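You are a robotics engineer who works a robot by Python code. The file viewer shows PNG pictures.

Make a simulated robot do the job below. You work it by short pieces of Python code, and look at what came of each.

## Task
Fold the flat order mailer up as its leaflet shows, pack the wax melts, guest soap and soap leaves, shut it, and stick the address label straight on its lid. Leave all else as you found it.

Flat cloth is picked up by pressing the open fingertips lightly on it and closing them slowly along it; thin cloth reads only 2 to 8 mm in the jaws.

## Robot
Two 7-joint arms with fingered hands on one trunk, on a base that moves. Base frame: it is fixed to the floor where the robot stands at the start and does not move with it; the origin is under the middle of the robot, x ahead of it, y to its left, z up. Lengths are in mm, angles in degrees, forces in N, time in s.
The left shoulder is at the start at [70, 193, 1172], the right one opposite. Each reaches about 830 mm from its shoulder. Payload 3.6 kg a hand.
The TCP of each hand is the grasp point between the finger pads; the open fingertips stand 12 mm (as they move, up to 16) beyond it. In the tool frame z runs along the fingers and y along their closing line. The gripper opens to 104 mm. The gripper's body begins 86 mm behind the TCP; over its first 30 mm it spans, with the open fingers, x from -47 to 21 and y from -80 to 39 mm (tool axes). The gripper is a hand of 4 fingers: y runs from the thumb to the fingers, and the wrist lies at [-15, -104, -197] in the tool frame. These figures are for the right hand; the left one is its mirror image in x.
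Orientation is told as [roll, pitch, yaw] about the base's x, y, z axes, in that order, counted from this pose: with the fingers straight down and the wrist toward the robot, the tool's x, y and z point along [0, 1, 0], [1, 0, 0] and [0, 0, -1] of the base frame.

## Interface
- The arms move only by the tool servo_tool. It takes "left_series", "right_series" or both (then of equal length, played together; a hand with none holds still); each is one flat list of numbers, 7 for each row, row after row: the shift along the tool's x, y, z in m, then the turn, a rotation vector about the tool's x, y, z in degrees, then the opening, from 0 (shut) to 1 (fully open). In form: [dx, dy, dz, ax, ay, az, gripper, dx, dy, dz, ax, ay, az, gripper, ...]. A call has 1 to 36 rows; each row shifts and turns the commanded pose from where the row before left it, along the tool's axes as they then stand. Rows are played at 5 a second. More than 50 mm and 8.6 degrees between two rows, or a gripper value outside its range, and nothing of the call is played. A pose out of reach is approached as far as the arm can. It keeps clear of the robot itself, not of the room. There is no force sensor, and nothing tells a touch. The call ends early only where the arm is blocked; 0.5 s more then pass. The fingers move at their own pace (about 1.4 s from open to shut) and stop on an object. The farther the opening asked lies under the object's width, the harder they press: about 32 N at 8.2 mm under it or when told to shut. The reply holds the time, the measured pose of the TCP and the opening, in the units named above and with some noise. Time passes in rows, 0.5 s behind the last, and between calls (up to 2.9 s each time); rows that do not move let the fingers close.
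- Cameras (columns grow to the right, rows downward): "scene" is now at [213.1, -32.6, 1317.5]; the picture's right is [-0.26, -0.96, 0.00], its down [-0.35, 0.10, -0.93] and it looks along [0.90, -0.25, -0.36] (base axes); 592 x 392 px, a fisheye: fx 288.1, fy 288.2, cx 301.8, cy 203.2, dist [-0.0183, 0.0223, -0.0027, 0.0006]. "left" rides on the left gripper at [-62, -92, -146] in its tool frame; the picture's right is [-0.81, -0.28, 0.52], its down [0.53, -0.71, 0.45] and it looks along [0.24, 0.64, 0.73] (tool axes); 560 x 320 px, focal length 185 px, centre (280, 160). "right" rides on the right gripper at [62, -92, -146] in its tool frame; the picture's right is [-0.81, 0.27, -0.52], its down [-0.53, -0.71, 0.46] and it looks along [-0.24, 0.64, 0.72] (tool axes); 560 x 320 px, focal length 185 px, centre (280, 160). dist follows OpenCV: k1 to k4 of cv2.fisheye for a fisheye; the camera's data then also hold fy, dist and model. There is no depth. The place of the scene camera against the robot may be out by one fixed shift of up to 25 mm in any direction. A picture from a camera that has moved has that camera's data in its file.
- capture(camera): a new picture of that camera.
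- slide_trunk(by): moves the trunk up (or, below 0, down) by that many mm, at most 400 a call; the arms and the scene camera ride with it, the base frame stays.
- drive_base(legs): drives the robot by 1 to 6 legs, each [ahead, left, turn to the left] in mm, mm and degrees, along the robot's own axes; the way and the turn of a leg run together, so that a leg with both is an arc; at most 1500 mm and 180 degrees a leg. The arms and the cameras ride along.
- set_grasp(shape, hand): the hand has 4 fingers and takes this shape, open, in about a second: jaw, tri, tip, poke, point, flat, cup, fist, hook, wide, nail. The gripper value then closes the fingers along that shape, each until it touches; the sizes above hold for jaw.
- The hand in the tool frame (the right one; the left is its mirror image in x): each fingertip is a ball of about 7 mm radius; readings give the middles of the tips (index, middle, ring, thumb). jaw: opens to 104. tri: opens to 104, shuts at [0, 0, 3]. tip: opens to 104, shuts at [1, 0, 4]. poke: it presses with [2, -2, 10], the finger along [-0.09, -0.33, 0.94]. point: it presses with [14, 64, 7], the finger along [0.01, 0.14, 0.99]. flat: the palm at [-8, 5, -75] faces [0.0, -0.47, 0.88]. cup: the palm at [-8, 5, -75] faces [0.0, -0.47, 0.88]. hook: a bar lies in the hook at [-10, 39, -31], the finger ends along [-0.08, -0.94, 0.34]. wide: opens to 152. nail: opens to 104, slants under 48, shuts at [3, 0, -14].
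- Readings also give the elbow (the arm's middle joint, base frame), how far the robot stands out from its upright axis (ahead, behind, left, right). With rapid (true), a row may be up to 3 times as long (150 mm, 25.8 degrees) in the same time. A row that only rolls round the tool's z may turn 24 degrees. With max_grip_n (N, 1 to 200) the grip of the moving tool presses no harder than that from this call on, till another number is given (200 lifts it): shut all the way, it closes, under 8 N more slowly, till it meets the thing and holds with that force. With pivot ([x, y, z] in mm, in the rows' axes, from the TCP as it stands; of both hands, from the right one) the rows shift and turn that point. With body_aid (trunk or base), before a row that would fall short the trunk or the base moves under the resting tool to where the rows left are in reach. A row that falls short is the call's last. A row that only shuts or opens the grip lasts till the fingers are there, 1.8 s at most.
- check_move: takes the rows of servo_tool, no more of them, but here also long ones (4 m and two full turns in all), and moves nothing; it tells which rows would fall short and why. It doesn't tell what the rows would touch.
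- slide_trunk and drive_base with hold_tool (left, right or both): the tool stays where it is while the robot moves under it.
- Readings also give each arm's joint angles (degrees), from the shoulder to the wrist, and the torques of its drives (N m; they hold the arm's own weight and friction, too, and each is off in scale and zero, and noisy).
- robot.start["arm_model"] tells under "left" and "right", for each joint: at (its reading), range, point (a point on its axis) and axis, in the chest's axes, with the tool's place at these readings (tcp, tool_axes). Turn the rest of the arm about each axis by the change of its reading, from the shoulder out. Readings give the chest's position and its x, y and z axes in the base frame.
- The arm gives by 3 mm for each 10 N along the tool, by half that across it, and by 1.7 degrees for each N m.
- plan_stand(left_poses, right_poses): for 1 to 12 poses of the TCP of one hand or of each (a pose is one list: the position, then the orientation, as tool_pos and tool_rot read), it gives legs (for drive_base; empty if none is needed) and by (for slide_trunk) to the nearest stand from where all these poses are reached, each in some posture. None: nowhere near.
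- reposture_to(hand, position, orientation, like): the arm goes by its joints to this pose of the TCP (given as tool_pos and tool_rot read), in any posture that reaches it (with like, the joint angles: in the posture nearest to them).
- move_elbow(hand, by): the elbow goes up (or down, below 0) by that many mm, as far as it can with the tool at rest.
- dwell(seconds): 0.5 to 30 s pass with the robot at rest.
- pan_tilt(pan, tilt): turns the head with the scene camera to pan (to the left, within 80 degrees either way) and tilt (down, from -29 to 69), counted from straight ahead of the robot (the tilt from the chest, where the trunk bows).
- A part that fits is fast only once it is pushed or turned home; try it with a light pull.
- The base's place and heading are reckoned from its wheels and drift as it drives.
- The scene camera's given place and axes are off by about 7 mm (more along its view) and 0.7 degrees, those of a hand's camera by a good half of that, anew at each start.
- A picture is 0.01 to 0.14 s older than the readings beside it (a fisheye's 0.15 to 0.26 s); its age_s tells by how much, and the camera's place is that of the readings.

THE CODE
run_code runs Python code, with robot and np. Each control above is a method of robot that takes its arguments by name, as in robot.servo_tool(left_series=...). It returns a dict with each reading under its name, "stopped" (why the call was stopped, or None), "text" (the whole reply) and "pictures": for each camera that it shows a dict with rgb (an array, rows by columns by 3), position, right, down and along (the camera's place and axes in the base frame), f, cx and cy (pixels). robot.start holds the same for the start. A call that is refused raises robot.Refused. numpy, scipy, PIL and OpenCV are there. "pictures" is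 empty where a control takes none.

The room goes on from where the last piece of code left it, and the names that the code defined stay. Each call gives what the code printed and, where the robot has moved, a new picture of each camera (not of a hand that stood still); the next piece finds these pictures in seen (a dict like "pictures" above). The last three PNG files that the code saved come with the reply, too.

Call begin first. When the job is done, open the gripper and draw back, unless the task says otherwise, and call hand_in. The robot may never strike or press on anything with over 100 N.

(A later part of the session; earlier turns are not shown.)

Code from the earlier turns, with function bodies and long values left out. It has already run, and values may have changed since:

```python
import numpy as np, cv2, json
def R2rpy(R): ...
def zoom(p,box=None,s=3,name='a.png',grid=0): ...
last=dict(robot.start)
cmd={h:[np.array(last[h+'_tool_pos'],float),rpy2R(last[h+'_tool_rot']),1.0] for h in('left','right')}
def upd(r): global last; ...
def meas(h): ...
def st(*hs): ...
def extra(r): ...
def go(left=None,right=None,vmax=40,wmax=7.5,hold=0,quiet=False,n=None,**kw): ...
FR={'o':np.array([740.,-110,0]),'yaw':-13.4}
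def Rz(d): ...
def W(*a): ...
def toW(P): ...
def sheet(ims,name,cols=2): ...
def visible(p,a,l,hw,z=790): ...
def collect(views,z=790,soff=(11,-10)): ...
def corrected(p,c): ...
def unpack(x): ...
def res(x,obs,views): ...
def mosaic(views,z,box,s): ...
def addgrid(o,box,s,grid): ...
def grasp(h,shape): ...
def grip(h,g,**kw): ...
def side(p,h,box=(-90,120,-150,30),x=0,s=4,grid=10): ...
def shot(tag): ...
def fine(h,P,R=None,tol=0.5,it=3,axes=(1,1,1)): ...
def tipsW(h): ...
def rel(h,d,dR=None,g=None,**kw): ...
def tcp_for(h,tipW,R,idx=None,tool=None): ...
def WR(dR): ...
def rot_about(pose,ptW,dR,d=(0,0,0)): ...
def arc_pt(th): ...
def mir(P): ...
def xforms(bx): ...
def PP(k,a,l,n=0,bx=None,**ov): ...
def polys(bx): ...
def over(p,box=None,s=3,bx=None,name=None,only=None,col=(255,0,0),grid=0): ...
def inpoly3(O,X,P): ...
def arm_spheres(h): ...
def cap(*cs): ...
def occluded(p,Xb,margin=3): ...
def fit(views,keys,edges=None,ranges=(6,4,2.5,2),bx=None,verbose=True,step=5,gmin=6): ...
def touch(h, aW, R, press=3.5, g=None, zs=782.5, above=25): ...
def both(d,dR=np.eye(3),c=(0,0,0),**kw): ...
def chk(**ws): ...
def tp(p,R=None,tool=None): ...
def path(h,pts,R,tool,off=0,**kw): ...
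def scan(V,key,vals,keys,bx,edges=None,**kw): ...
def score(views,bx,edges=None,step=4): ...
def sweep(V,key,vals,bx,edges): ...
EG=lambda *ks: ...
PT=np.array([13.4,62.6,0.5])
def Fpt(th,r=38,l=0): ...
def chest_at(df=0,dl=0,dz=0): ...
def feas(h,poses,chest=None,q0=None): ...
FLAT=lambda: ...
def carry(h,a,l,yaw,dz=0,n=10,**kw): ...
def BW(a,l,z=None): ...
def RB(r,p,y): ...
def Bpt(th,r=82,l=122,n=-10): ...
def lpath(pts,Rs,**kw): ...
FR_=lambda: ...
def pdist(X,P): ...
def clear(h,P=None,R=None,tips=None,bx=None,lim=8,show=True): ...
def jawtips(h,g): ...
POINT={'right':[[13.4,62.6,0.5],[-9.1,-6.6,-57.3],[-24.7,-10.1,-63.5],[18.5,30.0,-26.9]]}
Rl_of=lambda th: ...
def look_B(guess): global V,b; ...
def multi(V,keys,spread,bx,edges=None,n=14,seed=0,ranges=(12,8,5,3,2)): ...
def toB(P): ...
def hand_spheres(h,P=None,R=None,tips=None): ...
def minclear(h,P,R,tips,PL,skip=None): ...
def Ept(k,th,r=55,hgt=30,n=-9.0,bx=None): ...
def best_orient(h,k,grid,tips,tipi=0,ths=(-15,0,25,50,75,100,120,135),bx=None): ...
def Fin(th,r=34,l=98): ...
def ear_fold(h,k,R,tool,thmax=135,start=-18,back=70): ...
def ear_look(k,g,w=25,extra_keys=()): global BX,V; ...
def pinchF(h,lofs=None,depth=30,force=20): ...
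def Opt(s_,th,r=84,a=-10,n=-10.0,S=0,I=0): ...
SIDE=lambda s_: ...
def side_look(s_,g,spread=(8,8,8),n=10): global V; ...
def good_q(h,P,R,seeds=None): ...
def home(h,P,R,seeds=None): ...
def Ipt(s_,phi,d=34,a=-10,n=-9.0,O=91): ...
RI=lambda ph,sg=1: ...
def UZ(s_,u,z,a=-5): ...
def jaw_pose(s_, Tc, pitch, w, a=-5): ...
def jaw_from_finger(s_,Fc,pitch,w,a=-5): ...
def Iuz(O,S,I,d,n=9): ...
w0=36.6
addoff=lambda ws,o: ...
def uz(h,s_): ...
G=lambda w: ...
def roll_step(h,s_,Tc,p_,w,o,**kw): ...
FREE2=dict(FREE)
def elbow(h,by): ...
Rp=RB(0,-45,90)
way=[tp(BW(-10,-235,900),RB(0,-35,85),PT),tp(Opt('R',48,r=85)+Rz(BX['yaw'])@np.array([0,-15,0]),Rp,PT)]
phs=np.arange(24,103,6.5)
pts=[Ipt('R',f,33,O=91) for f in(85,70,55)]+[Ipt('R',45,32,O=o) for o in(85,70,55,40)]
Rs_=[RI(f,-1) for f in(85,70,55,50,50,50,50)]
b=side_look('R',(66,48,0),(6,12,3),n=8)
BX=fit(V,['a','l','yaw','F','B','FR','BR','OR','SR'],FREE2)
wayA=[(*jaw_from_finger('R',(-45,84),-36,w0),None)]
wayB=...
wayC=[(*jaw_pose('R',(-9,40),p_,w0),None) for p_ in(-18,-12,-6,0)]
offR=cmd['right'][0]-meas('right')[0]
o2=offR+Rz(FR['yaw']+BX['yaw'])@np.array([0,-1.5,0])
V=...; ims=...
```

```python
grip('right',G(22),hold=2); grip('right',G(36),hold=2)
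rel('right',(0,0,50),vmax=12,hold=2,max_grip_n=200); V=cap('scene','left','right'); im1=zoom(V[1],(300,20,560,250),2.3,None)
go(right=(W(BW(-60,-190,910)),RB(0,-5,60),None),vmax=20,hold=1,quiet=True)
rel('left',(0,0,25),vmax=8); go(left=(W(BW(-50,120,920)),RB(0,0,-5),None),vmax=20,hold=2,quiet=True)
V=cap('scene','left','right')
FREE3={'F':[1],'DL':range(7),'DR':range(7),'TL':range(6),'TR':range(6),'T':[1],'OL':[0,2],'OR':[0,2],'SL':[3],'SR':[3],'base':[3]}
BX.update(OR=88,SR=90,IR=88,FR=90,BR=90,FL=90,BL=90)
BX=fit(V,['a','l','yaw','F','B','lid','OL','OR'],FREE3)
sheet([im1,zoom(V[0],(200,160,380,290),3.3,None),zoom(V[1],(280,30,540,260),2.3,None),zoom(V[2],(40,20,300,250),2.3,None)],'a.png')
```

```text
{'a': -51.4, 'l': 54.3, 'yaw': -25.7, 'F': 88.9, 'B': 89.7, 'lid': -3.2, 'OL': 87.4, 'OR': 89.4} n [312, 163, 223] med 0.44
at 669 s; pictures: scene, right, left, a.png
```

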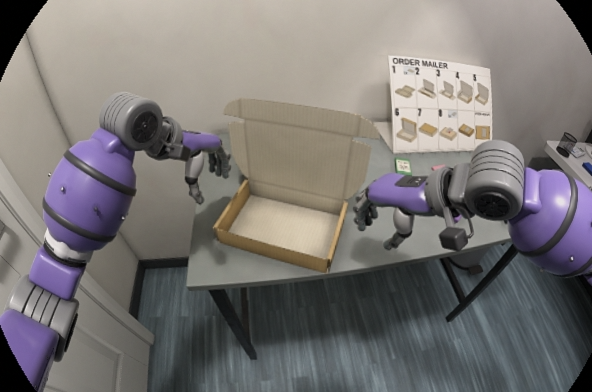

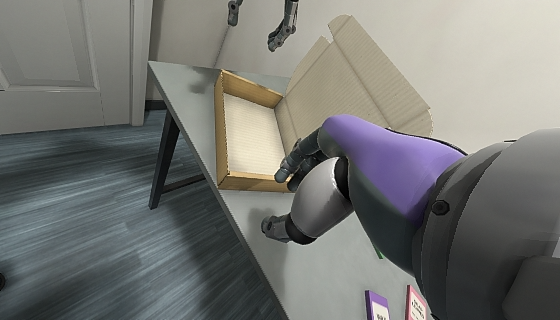

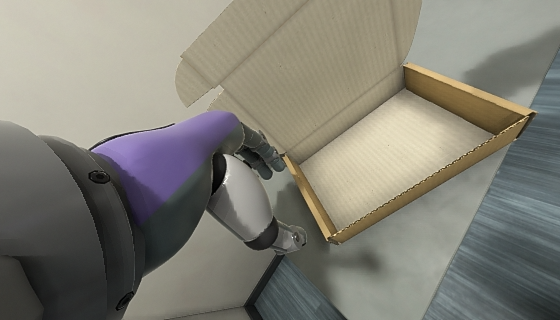

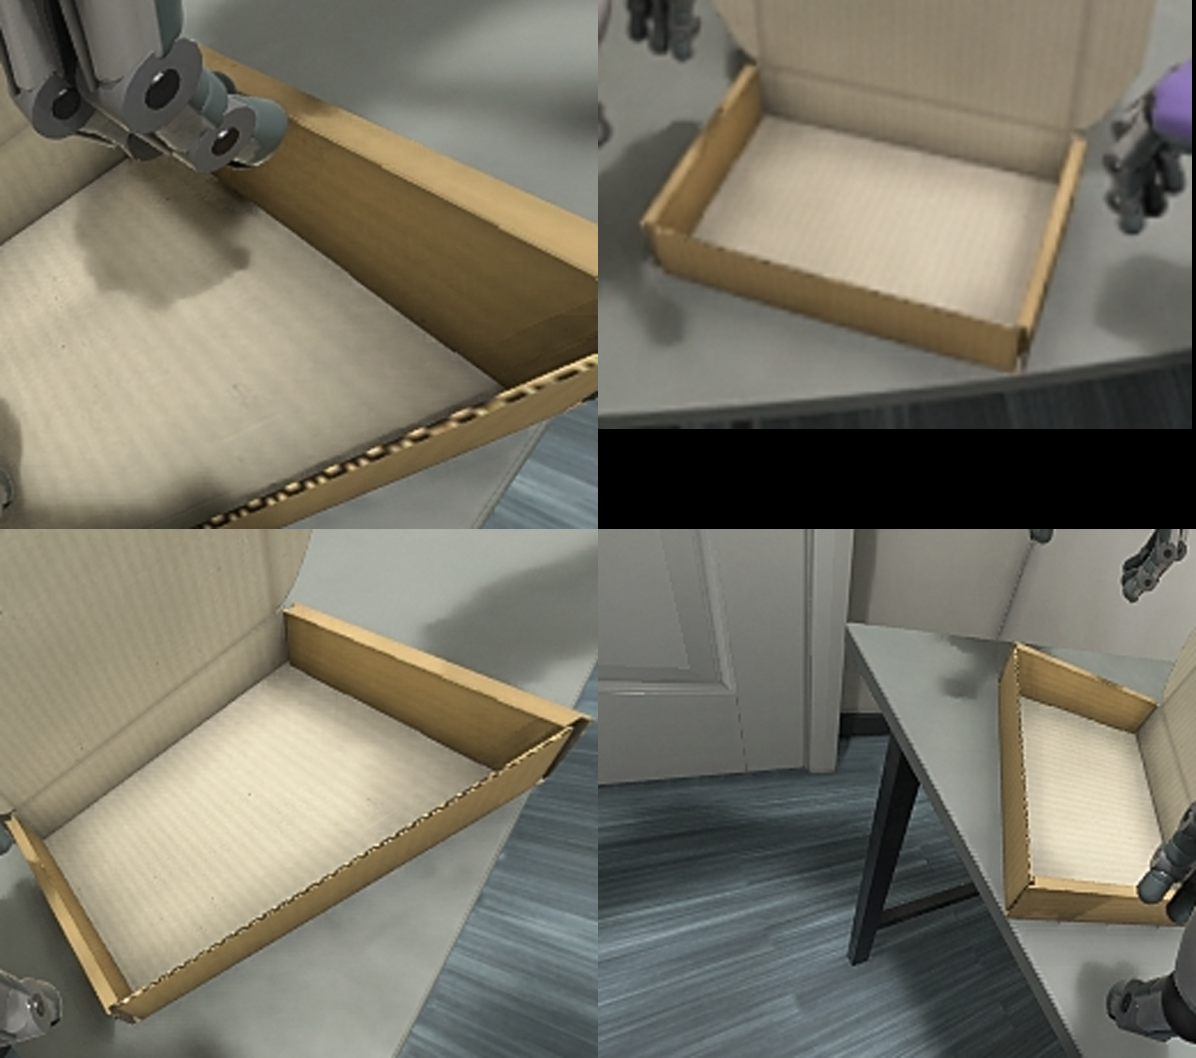

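```python
BX.update(B=87,lid=0,DL=0,DR=0,T=0,TL=0,TR=0)
go(left=(W(BW(-10,25,880)),RB(0,0,0),0.6),vmax=25,hold=2,quiet=True)
V=cap('scene','left','right'); BX=fit(V,['a','l','yaw','B','lid'],FREE3)
touch('left',BW(-10,25)[:2],RB(0,0,0),8,above=30)
def Dpt(s_,th,lid=0,r=32,h=200,n=-9.0):
    sg=1 if s_=='L' else -1
    return PP('D'+s_,h,sg*(111+r),n,**{'D'+s_:th,'lid':BX['lid']+lid})
Rp=RB(0,-40,88)
s0=Dpt('R',0,n=-20); s1=s0+Rz(BX['yaw'])@np.array([0,-50,0])
sched=[(0,0),(8,8),(14,16),(16,26),(14,40),(10,55),(4,70),(0,85),(0,100),(-3,115),(-6,130),(-8,140)]
for lam,th in sched[::2]+[sched[-1]]:
    print(th,minclear('right',W(Dpt('R',th,lam))-Rp@PT,Rp,POINT['right'],polys(dict(BX,DR=th,lid=lam)),(['DR'],Dpt('R',th,lam),24)),end=' ')
way=[tp(BW(20,-230,920),RB(0,-30,80),PT),tp(s1,Rp,PT),tp(s0,Rp,PT)]
assert chk(right=way+[tp(Dpt('R',th,lam),Rp,PT) for lam,th in sched])
go(right=way[0],vmax=25); grasp('right','point')
go(right=way[1],vmax=20,hold=1); fine('right',way[1][0],Rp,tol=0.8); offR=cmd['right'][0]-meas('right')[0]
path('right',[s0]+[Dpt('R',th,lam) for lam,th in sched[:4]],Rp,PT,offR,vmax=6,hold=2)
def lid_look(g,keys,spread,n=8):
    global V
    V=cap('scene','left','right'); b=dict(BX); b.update(g)
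    b=fit(V,['a','l','yaw'],{k:FREE3[k] for k in('F','OL','OR','SL','SR','base')},bx=b,verbose=False)
    b=multi(V,keys,spread,b,{k:FREE3[k] for k in('DL','DR','T','TL','TR')},n=n,ranges=(10,6,4,2)); print('box',[round(b[k],1) for k in('a','l','yaw')]); return b
b=lid_look(dict(lid=14,DR=25),['lid','DR'],[6,12])
sheet([over(V[1],(240,0,560,320),2,b),over(V[2],(100,0,420,320),2,b)],'a.png')
```

```text
{'a': -53.2, 'l': 55.1, 'yaw': -25.4, 'B': 95.2, 'lid': -11.1} n [248, 144, 193] med 0.47
left touch [-51.2  81.9 793.2] tips z [788.8 789.2 793.3 790.5]
0 (18.9, 'DR') 16 (26.0, 'DR') 40 (22.3, 'lid') 70 (14.9, 'lid') 100 (10.1, 'lid') 130 (0.7, 'DR') 140 (-2.8, 'DR') every row is in reach
right [ 542.3 -269.6  889. ] [ -0.2 -29.8  42.2] err [-0.1  0.7 -0.1] 0.3 w 36.7 q [40, 73, -26, 97, 139, -42, -80]
right [ 639.7 -291.1  862.3] [ -0.2 -39.7  50.1] err [-0.7 -0.7  1. ] 0.4 w 95.7 q [68, 45, -30, 51, 132, -72, -94]
score 9596
{'lid': 9.4, 'DR': 7.2} n [131, 4, 145] med 0.37
box [-51.9, 54.9, -25.9]
at 685 s; pictures: scene, right, left, a.png
```

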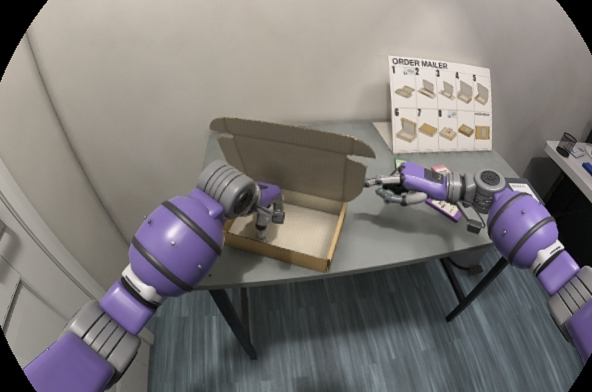

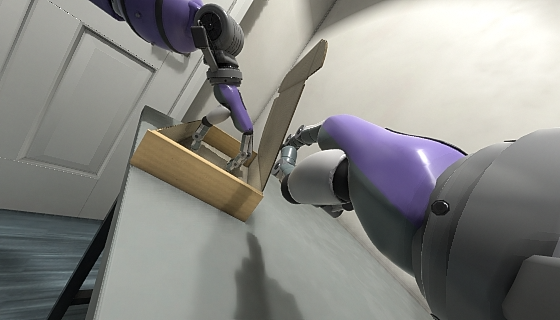

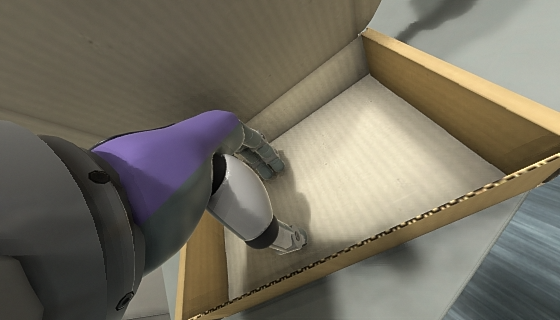

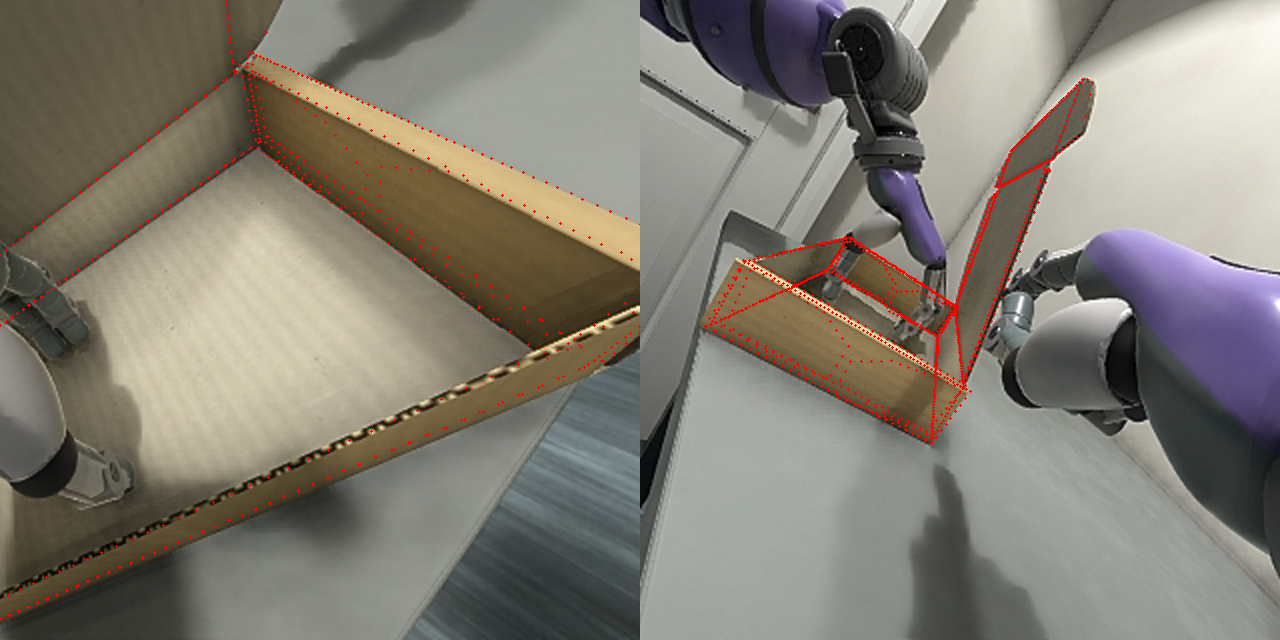

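```python
BX.update(B=87,lid=-3)
path('right',[Dpt('R',th,lam) for lam,th in [(16,34),(15,42),(14,50),(13,58)]],Rp,PT,offR,vmax=4,hold=2)
b=lid_look(dict(lid=15,DR=35),['lid','DR'],[6,25]); print(toB(tipsW('right')[0]))
sheet([over(V[0],(220,90,420,250),3,b),over(V[2],(200,20,400,220),2.4,b)],'a.png')
```

```text
score 7212
{'lid': 24.6, 'DR': 12.6} n [128, 0, 95] med 0.73
box [-51.9, 56.0, -26.0]
[  51.6 -134.5  118.7]
at 687 s; pictures: scene, right, a.png
```

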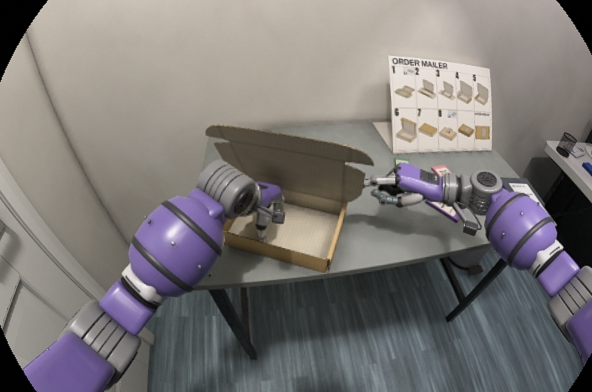

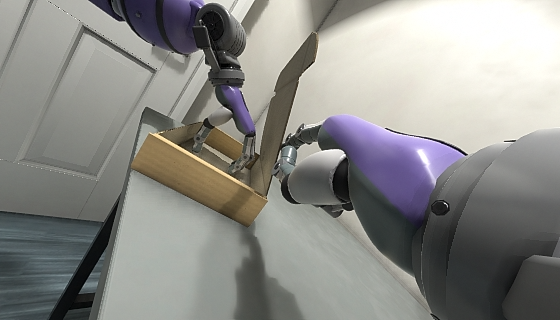

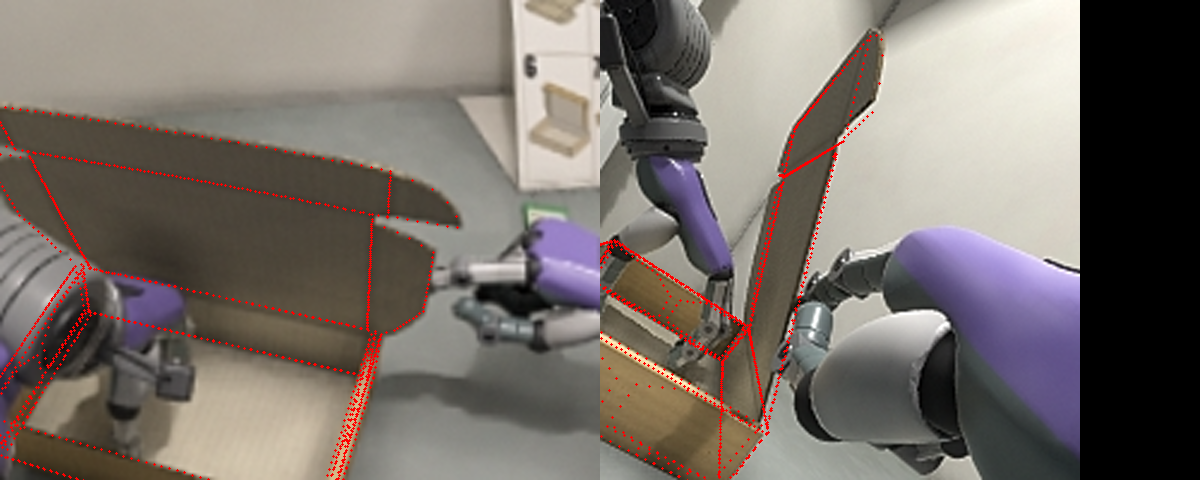

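```python
path('right',[Dpt('R',30,14),Dpt('R',10,8),Dpt('R',0,0,n=-18)],Rp,PT,offR,vmax=6,hold=3)
b=lid_look(dict(lid=0,DR=0),['lid','DR'],[5,5],n=4); BX.update(lid=b['lid'],DR=b['DR'])
rel('left',(0,0,20),vmax=8)
go(left=(W(BW(10,-65,815)),RB(0,0,0),0.3),vmax=15,hold=3,quiet=True)
for lam in(10,15,20,25): 
    print(lam,end=' '); clear('left',W(BW(23,-68,793)),RB(0,0,0),last['left_fingertips'],dict(BX,lid=lam),lim=12)
touch('left',BW(23,-68)[:2],RB(0,0,0),9,above=12); print(toB(tipsW('left')))
V=cap('scene','left','right'); zoom(V[2],(170,40,370,240),4)
```

```text
score 4549
{'lid': 10.7, 'DR': 3.8} n [129, 0, 122] med 0.7
box [-51.7, 55.9, -25.9]
10 left {'base': (-2, [-6, 23, 5]), 'B': (1, [29, 47, -35]), 'lid': (1, [29, 47, -35]), 'table': (1, [-6, 23, 5])}
15 left {'base': (-2, [-6, 23, 5]), 'B': (1, [29, 47, -35]), 'lid': (1, [29, 47, -35]), 'table': (1, [-6, 23, 5])}
20 left {'base': (-2, [-6, 23, 5]), 'B': (1, [29, 47, -35]), 'lid': (-1, [-5, 25, -85]), 'table': (1, [-6, 23, 5])}
25 left {'base': (-2, [-6, 23, 5]), 'B': (1, [29, 47, -35]), 'lid': (-6, [-5, 25, -85]), 'table': (1, [-6, 23, 5])}
left touch [-61.4 -15.8 793.8] tips z [789.8 789.7 794.2 790.6]
[[ 45.1 -73.4   7.5]
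 [ 45.5 -56.6   7.4]
 [ 46.3 -40.7  11.9]
 [ -1.6 -68.    8.3]]
at 696 s; pictures: scene, right, left, a.png
```

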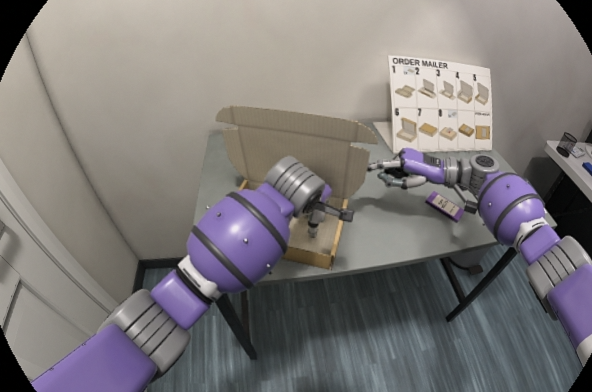

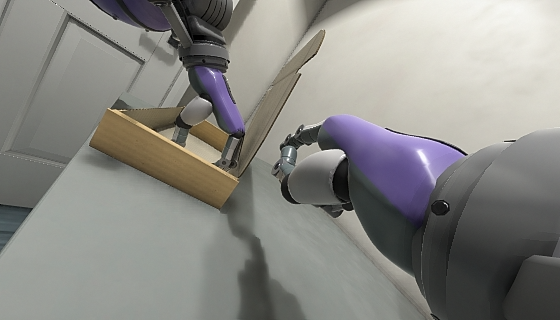

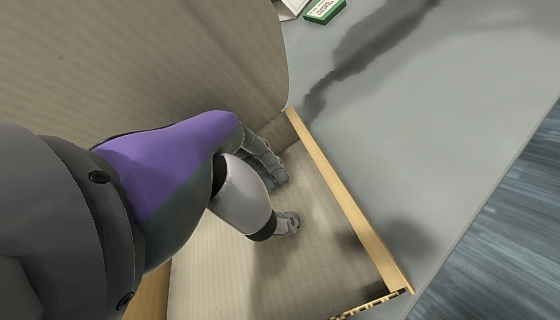

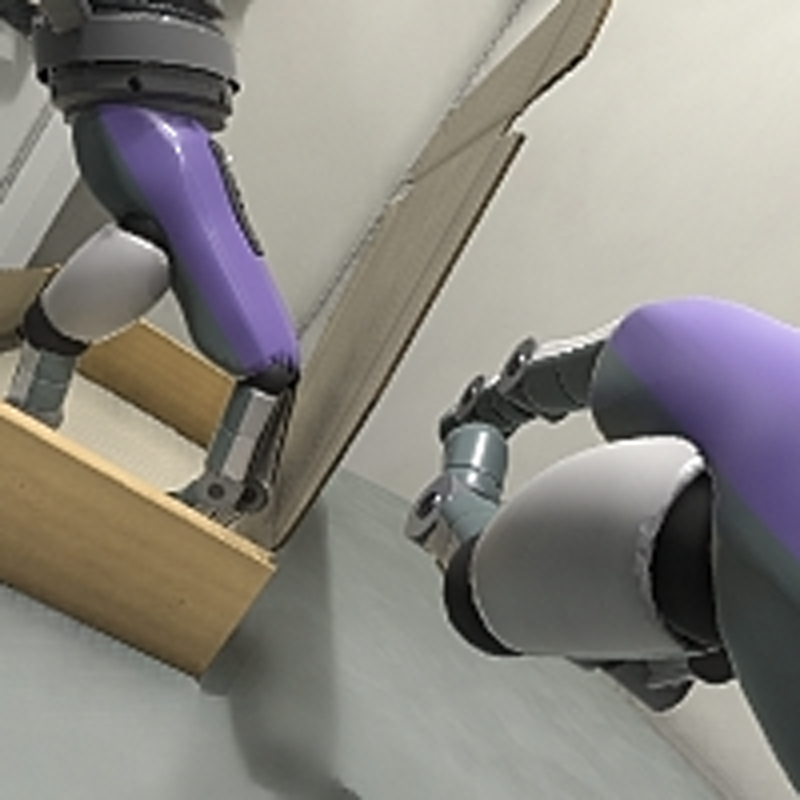

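```python
def Dpt(s_,th,lid,r=32,h=200,n=-9.0):
    sg=1 if s_=='L' else -1
    return PP('D'+s_,h,sg*(111+r),n,**{'D'+s_:th,'lid':lid})
path('right',[Dpt('R',0,8,n=-14),Dpt('R',0,14),Dpt('R',5,19)]+[Dpt('R',th,20) for th in(12,20,28,36,44)],Rp,PT,offR,vmax=5,hold=2)
b=lid_look(dict(lid=19,DR=38),['lid','DR'],[4,20]); print(toB(tipsW('right')[0]))
ims=[over(V[2],(200,20,400,220),3,b)]
path('right',[Dpt('R',th,20) for th in(52,60,68,76)],Rp,PT,offR,vmax=5,hold=2)
b=lid_look(dict(lid=19,DR=70),['lid','DR'],[4,20]); print(toB(tipsW('right')[0]))
ims+=[over(V[2],(200,20,400,220),3,b)]; sheet(ims,'a.png')
```

```text
score 7061
{'lid': 26.2, 'DR': 40.6} n [120, 10, 86] med 0.46
box [-49.5, 50.8, -23.8]
[  46.  -141.1  113.3]
score 7553
{'lid': 24.2, 'DR': 81.5} n [109, 27, 86] med 0.73
box [-48.2, 50.7, -24.0]
[  31.7 -126.6  109.7]
at 701 s; pictures: scene, right, a.png
```

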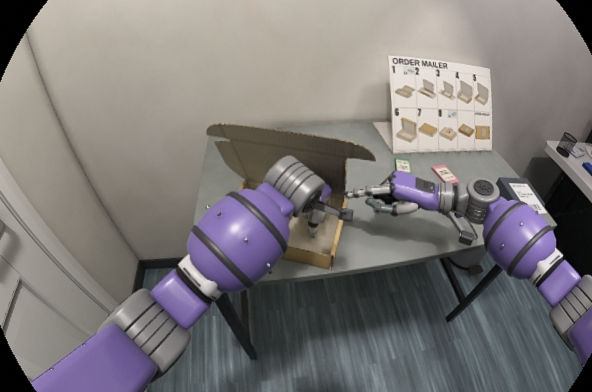

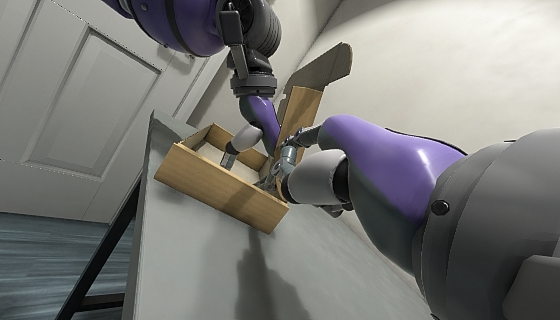

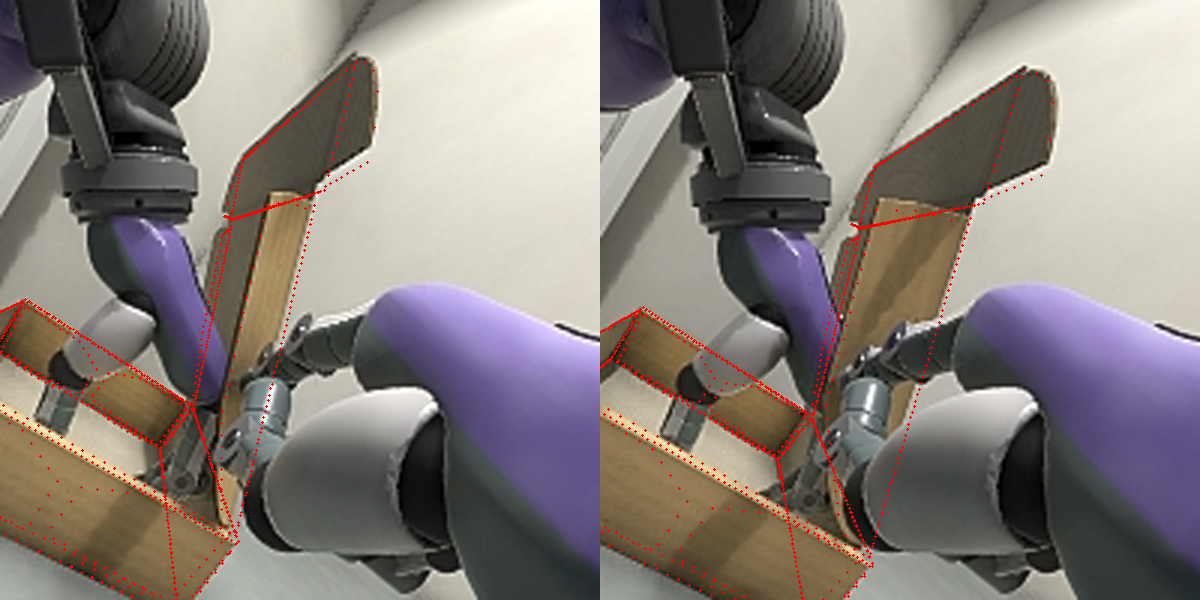

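```python
path('right',[Dpt('R',th,19,r=31) for th in(84,92,100)],Rp,PT,offR,vmax=5,hold=2)
V=cap('scene','left','right'); im0=zoom(V[2],(200,20,400,220),3,None)
path('right',[Dpt('R',th,16,r=31) for th in(85,70,55,40)]+[Dpt('R',40,14,r=31)+Rz(BX['yaw'])@np.array([0,-35,0])],Rp,PT,offR,vmax=7,hold=2)
rel('left',(0,0,18),vmax=8)
go(left=[(W(BW(-12,-60,812)),RB(0,0,0),0.3),(W(BW(-12,20,815)),RB(0,0,0),0.6)],vmax=15,hold=3,quiet=True)
V=cap('scene','left','right')
BX.update(lid=14,DR=60)
BX=multi(V,['a','l','yaw','lid','DR'],[3,3,1.5,6,12],BX,FREE3,n=10,ranges=(8,5,3,2))
sheet([im0,over(V[2],(170,20,370,220),3)],'a.png')
```

```text
score 18908
{'a': -49.2, 'l': 50.8, 'yaw': -23.8, 'lid': 4.6, 'DR': 57.2} n [243, 109, 280] med 0.27
at 710 s; pictures: scene, right, left, a.png
```

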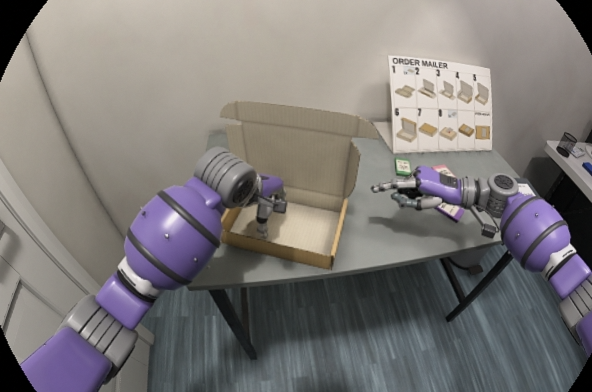

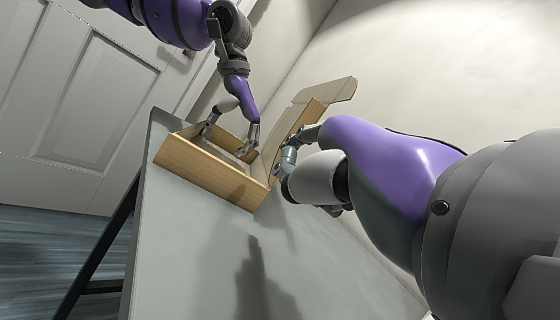

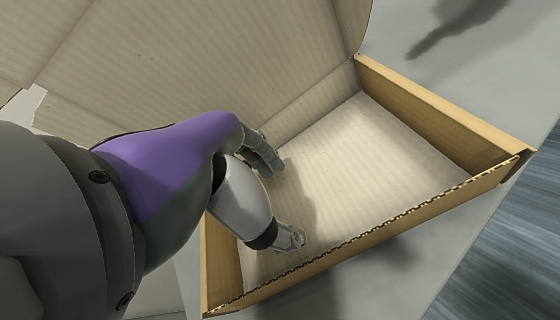

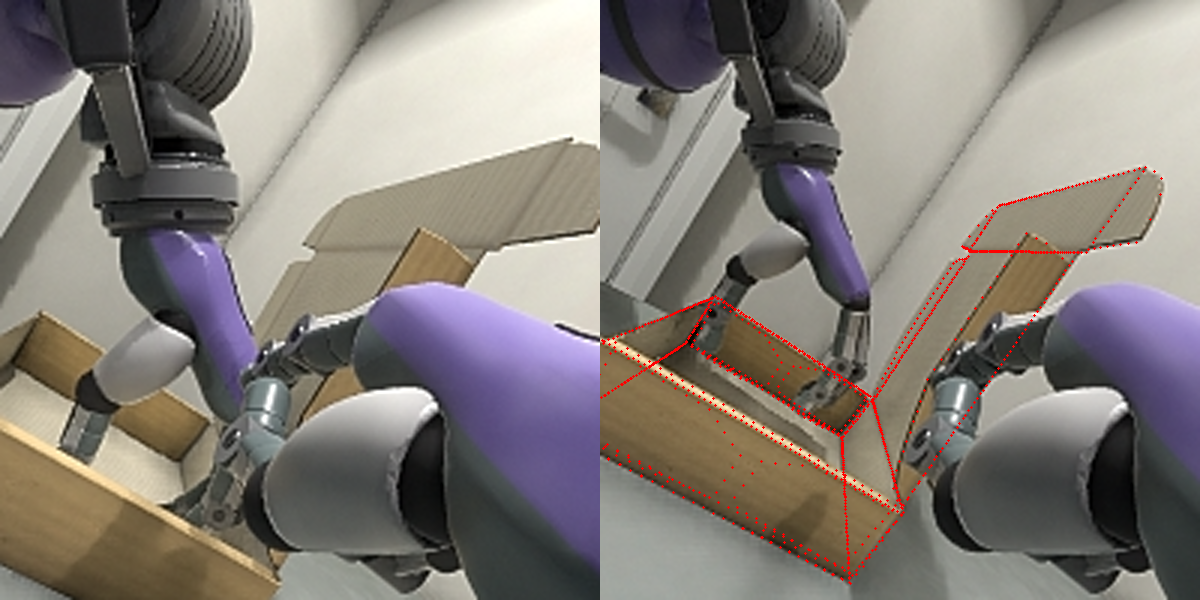

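```python
touch('left',BW(-12,20)[:2],RB(0,0,0),8,above=15)
def lidframe(lid=None):
    b=dict(BX); 
    if lid is not None: b['lid']=lid
    R,t=xforms(b)['lid']; return R,t   # columns: along lid, lateral, inner normal
def shake_pose(s_,thumb,psi,w,hh=95,lid=None,crease=111,part='lid'):
    # thumb=(n,q): n toward the inside of the lid, q inward from the crease; fingers behind the lid
    sg=1 if s_=='L' else -1; R,t=lidframe(lid); up,lat,nin=R[:,0],R[:,1],R[:,2]; inw=-sg*lat
    y=-nin*np.cos(np.radians(psi))+inw*np.sin(np.radians(psi)); z=inw*np.cos(np.radians(psi))+nin*np.sin(np.radians(psi))
    Rt=Rz(FR['yaw'])@np.c_[np.cross(y,z),y,z]
    c=R@np.array([125.5+hh,sg*crease,0])+t+nin*thumb[0]+inw*thumb[1]
    return W(c)-Rt@np.array([0,-(7.6+w/2),2.5]),Rt
def th_pt(th,r=29,n=9):
    t=np.radians(th); return (r*np.sin(t)-n*np.cos(t), -r*np.cos(t)-n*np.sin(t))
for th in(57,75,90,105,120,135,145):
    tpnt=th_pt(th); P,R=shake_pose('R',tpnt,20,26)
    print(th,np.round(tpnt,1),end=' '); clear('right',P,R,jawtips('right',26/104),dict(BX,DR=th),lim=6)
P0,R0_=shake_pose('R',(26,-60),20,26); print(toW(P0),R2rpy(R0_))
ps_=[shake_pose('R',x,20,26) for x in[(26,-60),(26,-25),(30,-9),(27,14)]]
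print(feas('right',ps_)); print(good_q('right',*ps_[0])); st('right')
```

```text
left touch [-50.1  73.4 793.8] tips z [789.6 790.4 794.1 791.2]
57 [ 19.4 -23.3] right {'DR': (1, [0, -21, 3])}
75 [ 25.7 -16.2] right {'lid': (4, [-11, 20, 4]), 'DR': (1, [0, -21, 3])}
90 [29. -9.] right {'lid': (1, [-11, 20, 4]), 'DR': (1, [0, -21, 3])}
105 [30.3 -1.2] right {'lid': (-1, [-11, 20, 4]), 'DR': (1, [0, -21, 3])}
120 [29.6  6.7] right {'lid': (0, [-11, 20, 4]), 'DR': (1, [0, -21, 3])}
135 [26.9 14.1] right {'lid': (3, [-11, 20, 4]), 'DR': (1, [0, -21, 3])}
145 [24.  18.6] right {'lid': (6, [-11, 20, 4]), 'DR': (1, [0, -21, 3])}
[ -50.1 -130.6  924. ] [ 89.5  -1.5 -16.2]
[(0.0, [59, 48, -41, 70, 162, -42, -21]), (0.0, [61, 45, -43, 71, 160, -39, -20]), (0.0, [62, 43, -44, 72, 160, -36, -20]), (0.0, [64, 41, -45, 70, 159, -35, -20])]
(array([ 49.9,  33.5, -10.1,  70.4, 125.4, -52.9,  -2.1]), 0.04379191251877655)
right [ 613.4 -244.9  860.7] [  0.1 -39.7  49.7] err [-0.5  2.2  2.3] 0.5 w 0.0 q [56, 50, -29, 71, 134, -60, -90]
at 713 s; pictures: scene, left
```

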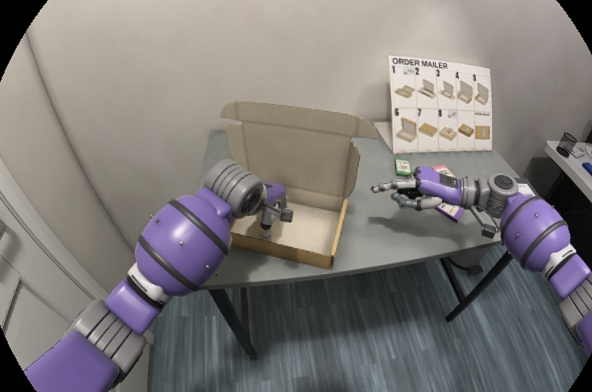

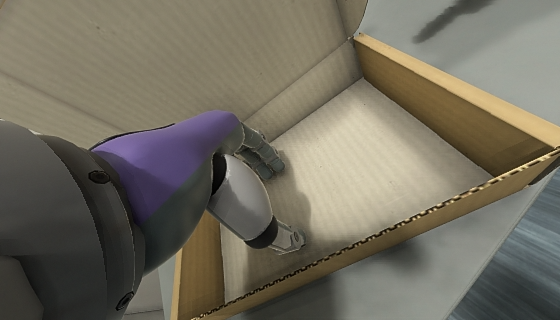

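```python
wj=26
Pa,Ra=shake_pose('R',(24,-100),20,wj)
seq=[(24,-45),(24,-24),(26.5,-16),(28.5,-9),(29.3,-1),(29,7)]
way=[(*shake_pose('R',x,20,wj),None) for x in seq]
assert chk(right=[(Pa+np.array([0,0,15]),Ra,None)]+way+[(*shake_pose('R',(26,18),20,wj),None)])
go(right=(Pa+np.array([0,0,15]),Ra,None),vmax=25)
grasp('right','jaw'); grip('right',G(wj),hold=2,max_grip_n=200); print(last['right_gripper_width'],last['right_fingertips'])
go(right=way[0],vmax=15,hold=1,quiet=True); fine('right',way[0][0],way[0][1],tol=0.7); offR=cmd['right'][0]-meas('right')[0]
go(right=addoff(way[1:],offR),vmax=4,hold=2)
b=lid_look(dict(lid=4,DR=115),['lid','DR'],[4,15],n=5)
sheet([over(V[0],(220,90,420,250),3,b),over(V[2],(120,60,360,300),2.4,b)],'a.png'); print(last['right_fingertips'])
```

```text
every row is in reach
right [ 640.1 -245.4  940.5] [ 89.4  -1.6 -16.7] err [ 0.  -0.1  1.4] 0.5 w 0.0 q [50, 44, -18, 72, 141, -50, -7]
26.2 [[6.7, 20.9, 3.7], [-10.0, 21.0, 4.2], [-27.0, 20.9, 0.0], [0.6, -20.9, 3.0]]
right [ 698.1 -156.1  922.4] [ 89.3  -1.9 -16.6] err [-0.4 -0.2  0.5] 0.6 w 26.8 q [56, 34, -26, 71, 134, -41, -7]
score 6076
{'lid': 6.3, 'DR': 86.5} n [122, 4, 97] med 0.48
box [-48.0, 49.7, -24.0]
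[[6.7, 20.9, 3.7], [-10.0, 21.0, 4.2], [-27.0, 20.9, 0.0], [-0.3, -22.5, 3.2]]
at 726 s; pictures: scene, right, left, a.png
```

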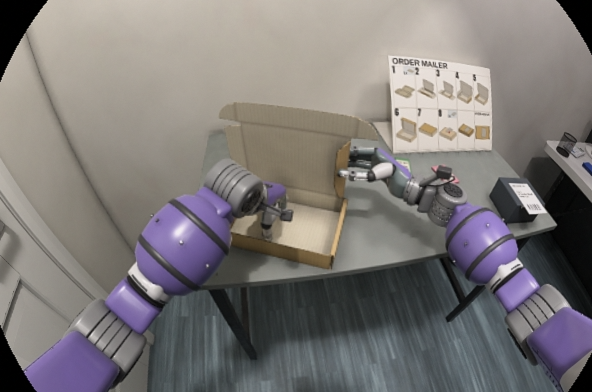

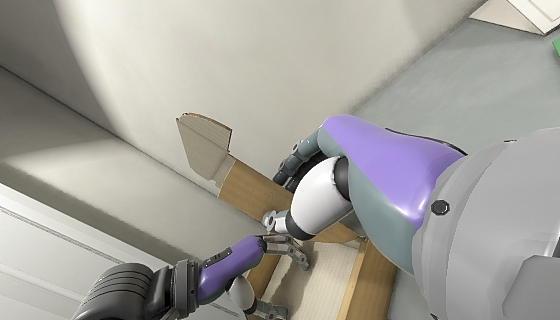

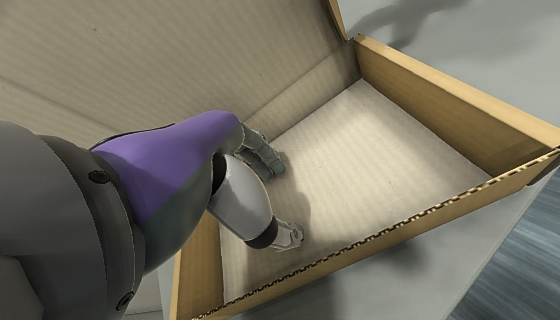

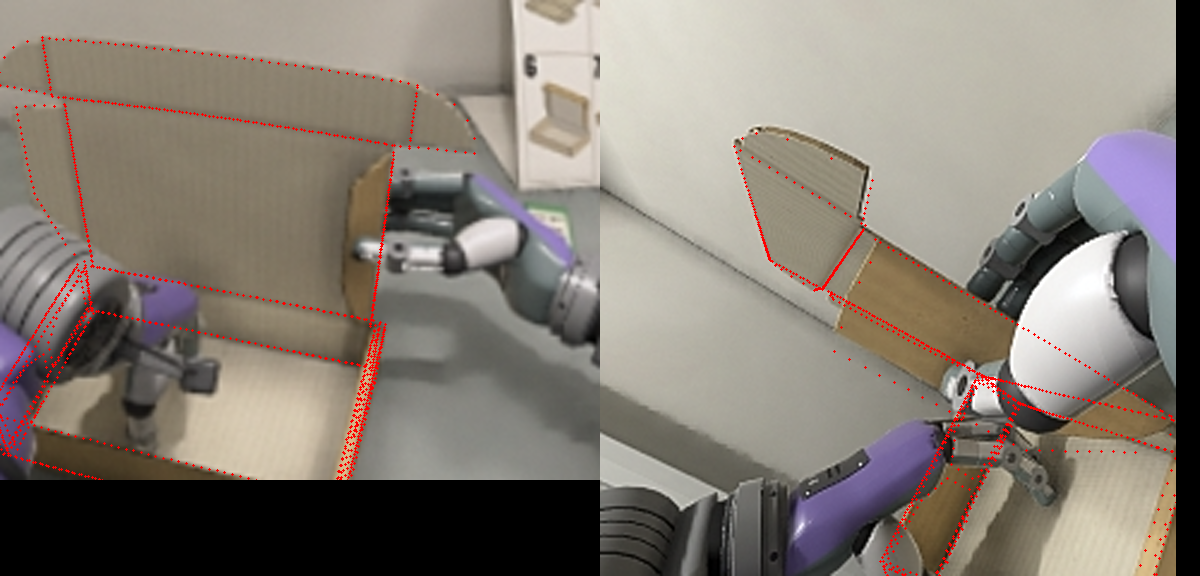

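```python
def shake_go(h,s_,x,w,o,psi=20,**kw):
    P,R=shake_pose(s_,x,psi,w,**kw); go(**{h:(P+o,R,G(w))},vmax=4,hold=3,quiet=True)
shake_go('right','R',(25.5,13.5),22,offR); print(last['right_fingertips'])
V=cap('scene','left','right'); b=dict(BX); b['DR']=sweep(V,'DR',np.arange(100,160,2.),dict(BX,lid=6),EG('DR'))
ims=[over(V[0],(220,90,420,250),3,dict(b,lid=6))]
upd(robot.dwell(seconds=1.5))
shake_go('right','R',(29,0),26,offR)
P,R=shake_pose('R',(29,-45),20,26); go(right=(P+offR,R,None),vmax=7,hold=3,quiet=True)
V=cap('scene','left','right'); b['lid']=sweep(V,'lid',np.arange(-10,20,1.),BX,EG('T','TL','TR','DL')); b['DR']=sweep(V,'DR',np.arange(60,130,2.),b,EG('DR'))
BX=fit(V,['a','l','yaw','lid','DR'],FREE3,bx=b)
ims+=[over(V[2],(120,60,360,300),2.4)]; sheet(ims,'a.png')
```

```text
[[6.1, 19.3, 3.7], [-11.1, 19.6, 3.2], [-28.3, 18.9, 0.2], [0.1, -21.1, 2.6]]
DR 138.0 902 2nd 824
lid 4.0 5389 2nd -183
DR 88.0 1935 2nd 1041
{'a': -48.9, 'l': 50.2, 'yaw': -23.6, 'lid': 4.2, 'DR': 88.0} n [244, 85, 158] med 0.49
at 732 s; pictures: scene, right, a.png
```

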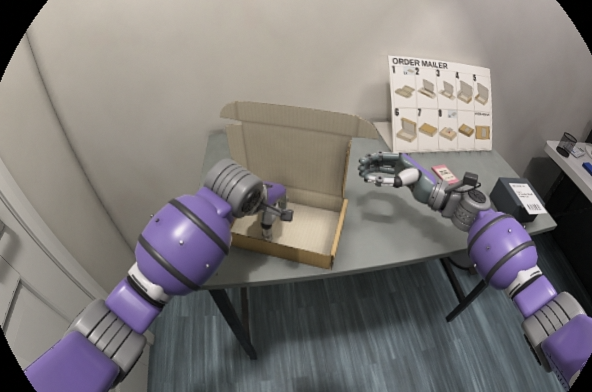

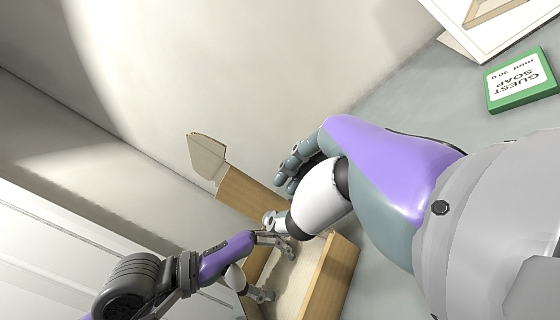

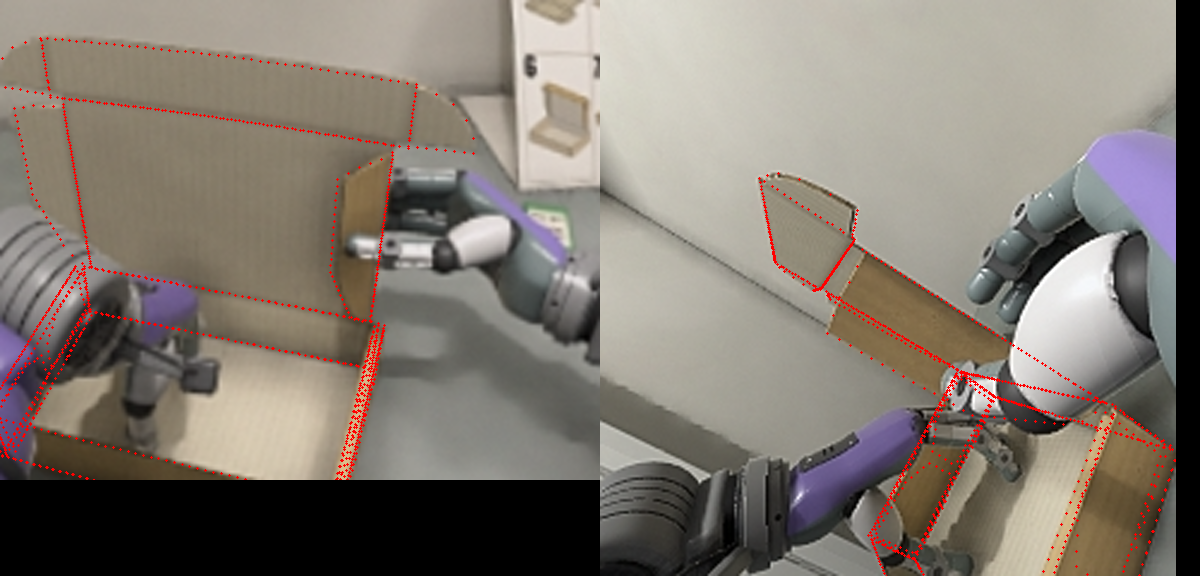

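```python
for x,w in[((29,-14),26),((29,0),26),((26,12),22),((21,18),16)]: shake_go('right','R',x,w,offR)
print(last['right_fingertips'],last['right_gripper_width'])
V=cap('scene','left','right'); ims=[over(V[0],(300,120,400,220),6,dict(BX,DR=140,lid=5))]
upd(robot.dwell(seconds=1.5))
shake_go('right','R',(29,0),26,offR)
P,R=shake_pose('R',(29,-45),20,26); go(right=(P+offR,R,None),vmax=7,hold=3,quiet=True)
V=cap('scene','left','right'); b=dict(BX); b['lid']=sweep(V,'lid',np.arange(-10,20,1.),BX,EG('T','TL','TR','DL')); b['DR']=sweep(V,'DR',np.arange(60,130,2.),b,EG('DR'))
BX=fit(V,['a','l','yaw','lid','DR'],FREE3,bx=b)
ims+=[over(V[0],(300,120,400,220),6),over(V[1],(280,0,400,100),5),over(V[2],(170,120,330,280),3.5)]; sheet(ims,'a.png')
```

```text
[[5.8, 13.4, 3.7], [-11.8, 14.7, 3.0], [-28.6, 12.4, 0.8], [-0.5, -15.7, 2.4]] 17.8
lid 5.0 5020 2nd -363
DR 88.0 1257 2nd 1252
{'a': -47.9, 'l': 50.7, 'yaw': -23.6, 'lid': 5.0, 'DR': 86.8} n [243, 85, 141] med 0.44
at 744 s; pictures: scene, right, a.png
```

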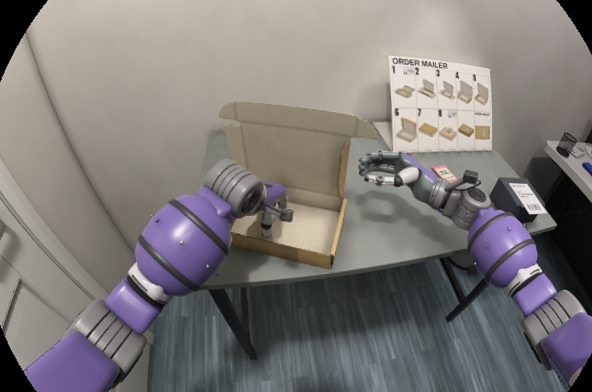

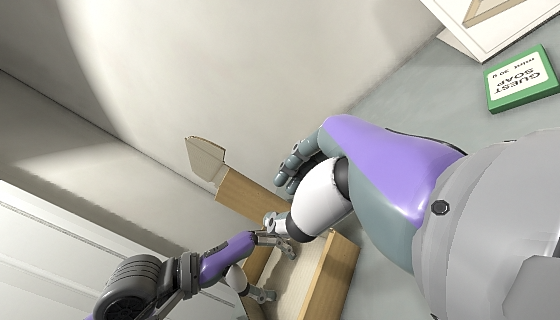

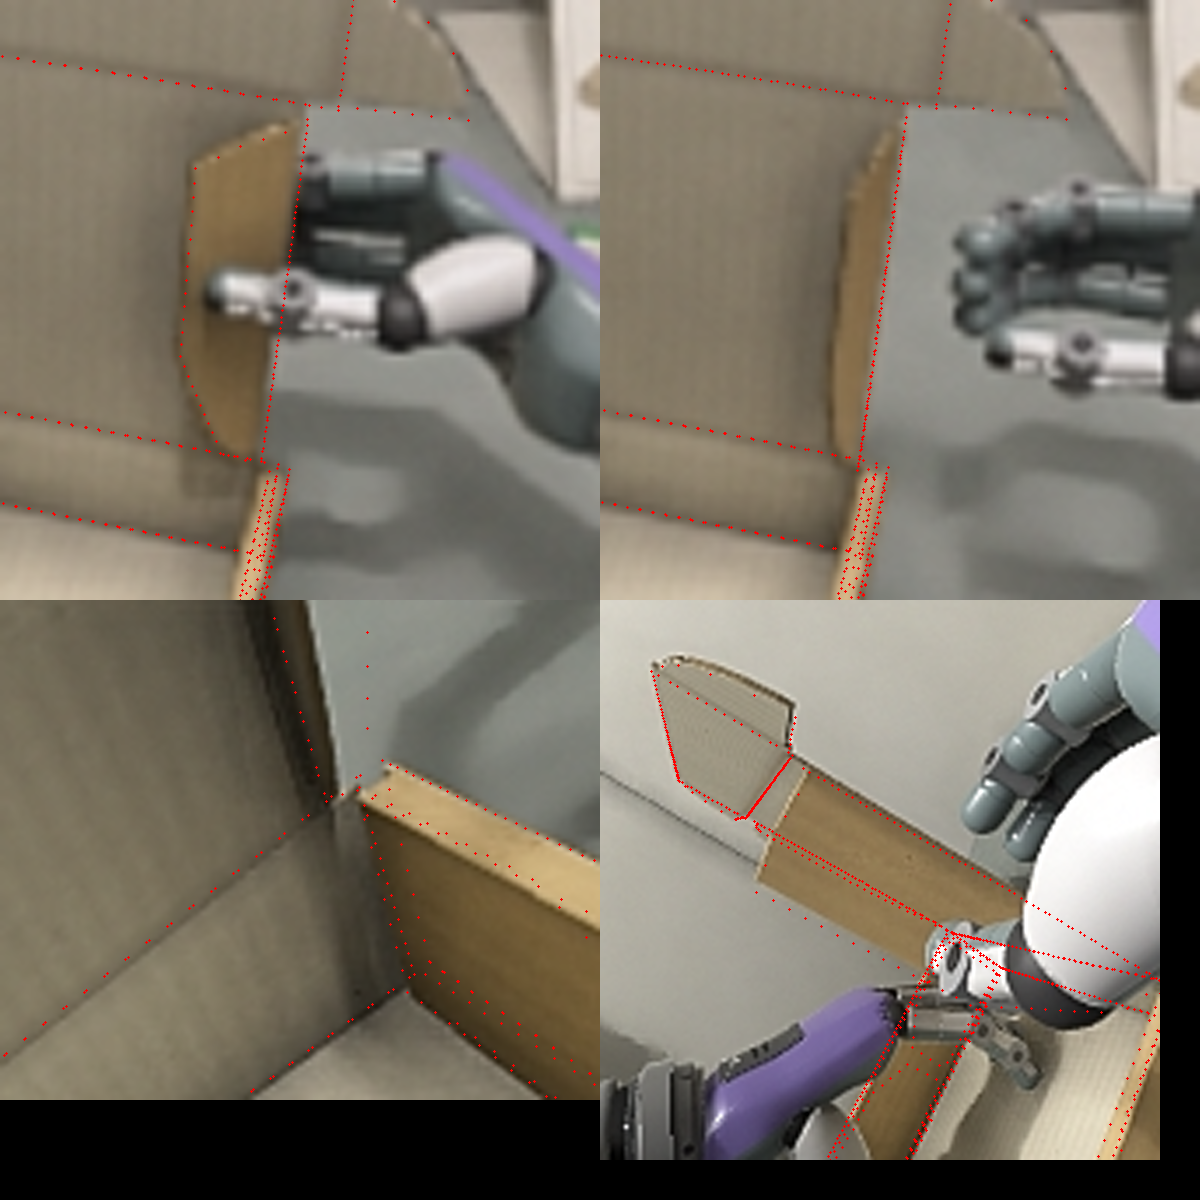

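```python
DE=lambda s_:{'D'+s_:[3,4]}
b=dict(BX); b['DR']=sweep(V,'DR',np.arange(95,125,1.),b,DE('R')); BX=fit(V,['DR'],DE('R'),bx=b,ranges=(2,1.5))
upd(robot.dwell(seconds=20)); V=cap('scene','left','right'); BX=fit(V,['DR'],DE('R'),ranges=(2,1.5))
sheet([over(V[0],(300,120,400,220),6),over(V[2],(170,120,330,280),3.5)],'a.png')
```

```text
DR 104.0 946 2nd 487
{'DR': 104.1} n [25, 5, 0] med 0.28
{'DR': 104.0} n [25, 5, 1] med 0.3
at 764 s; pictures: scene, a.png
```

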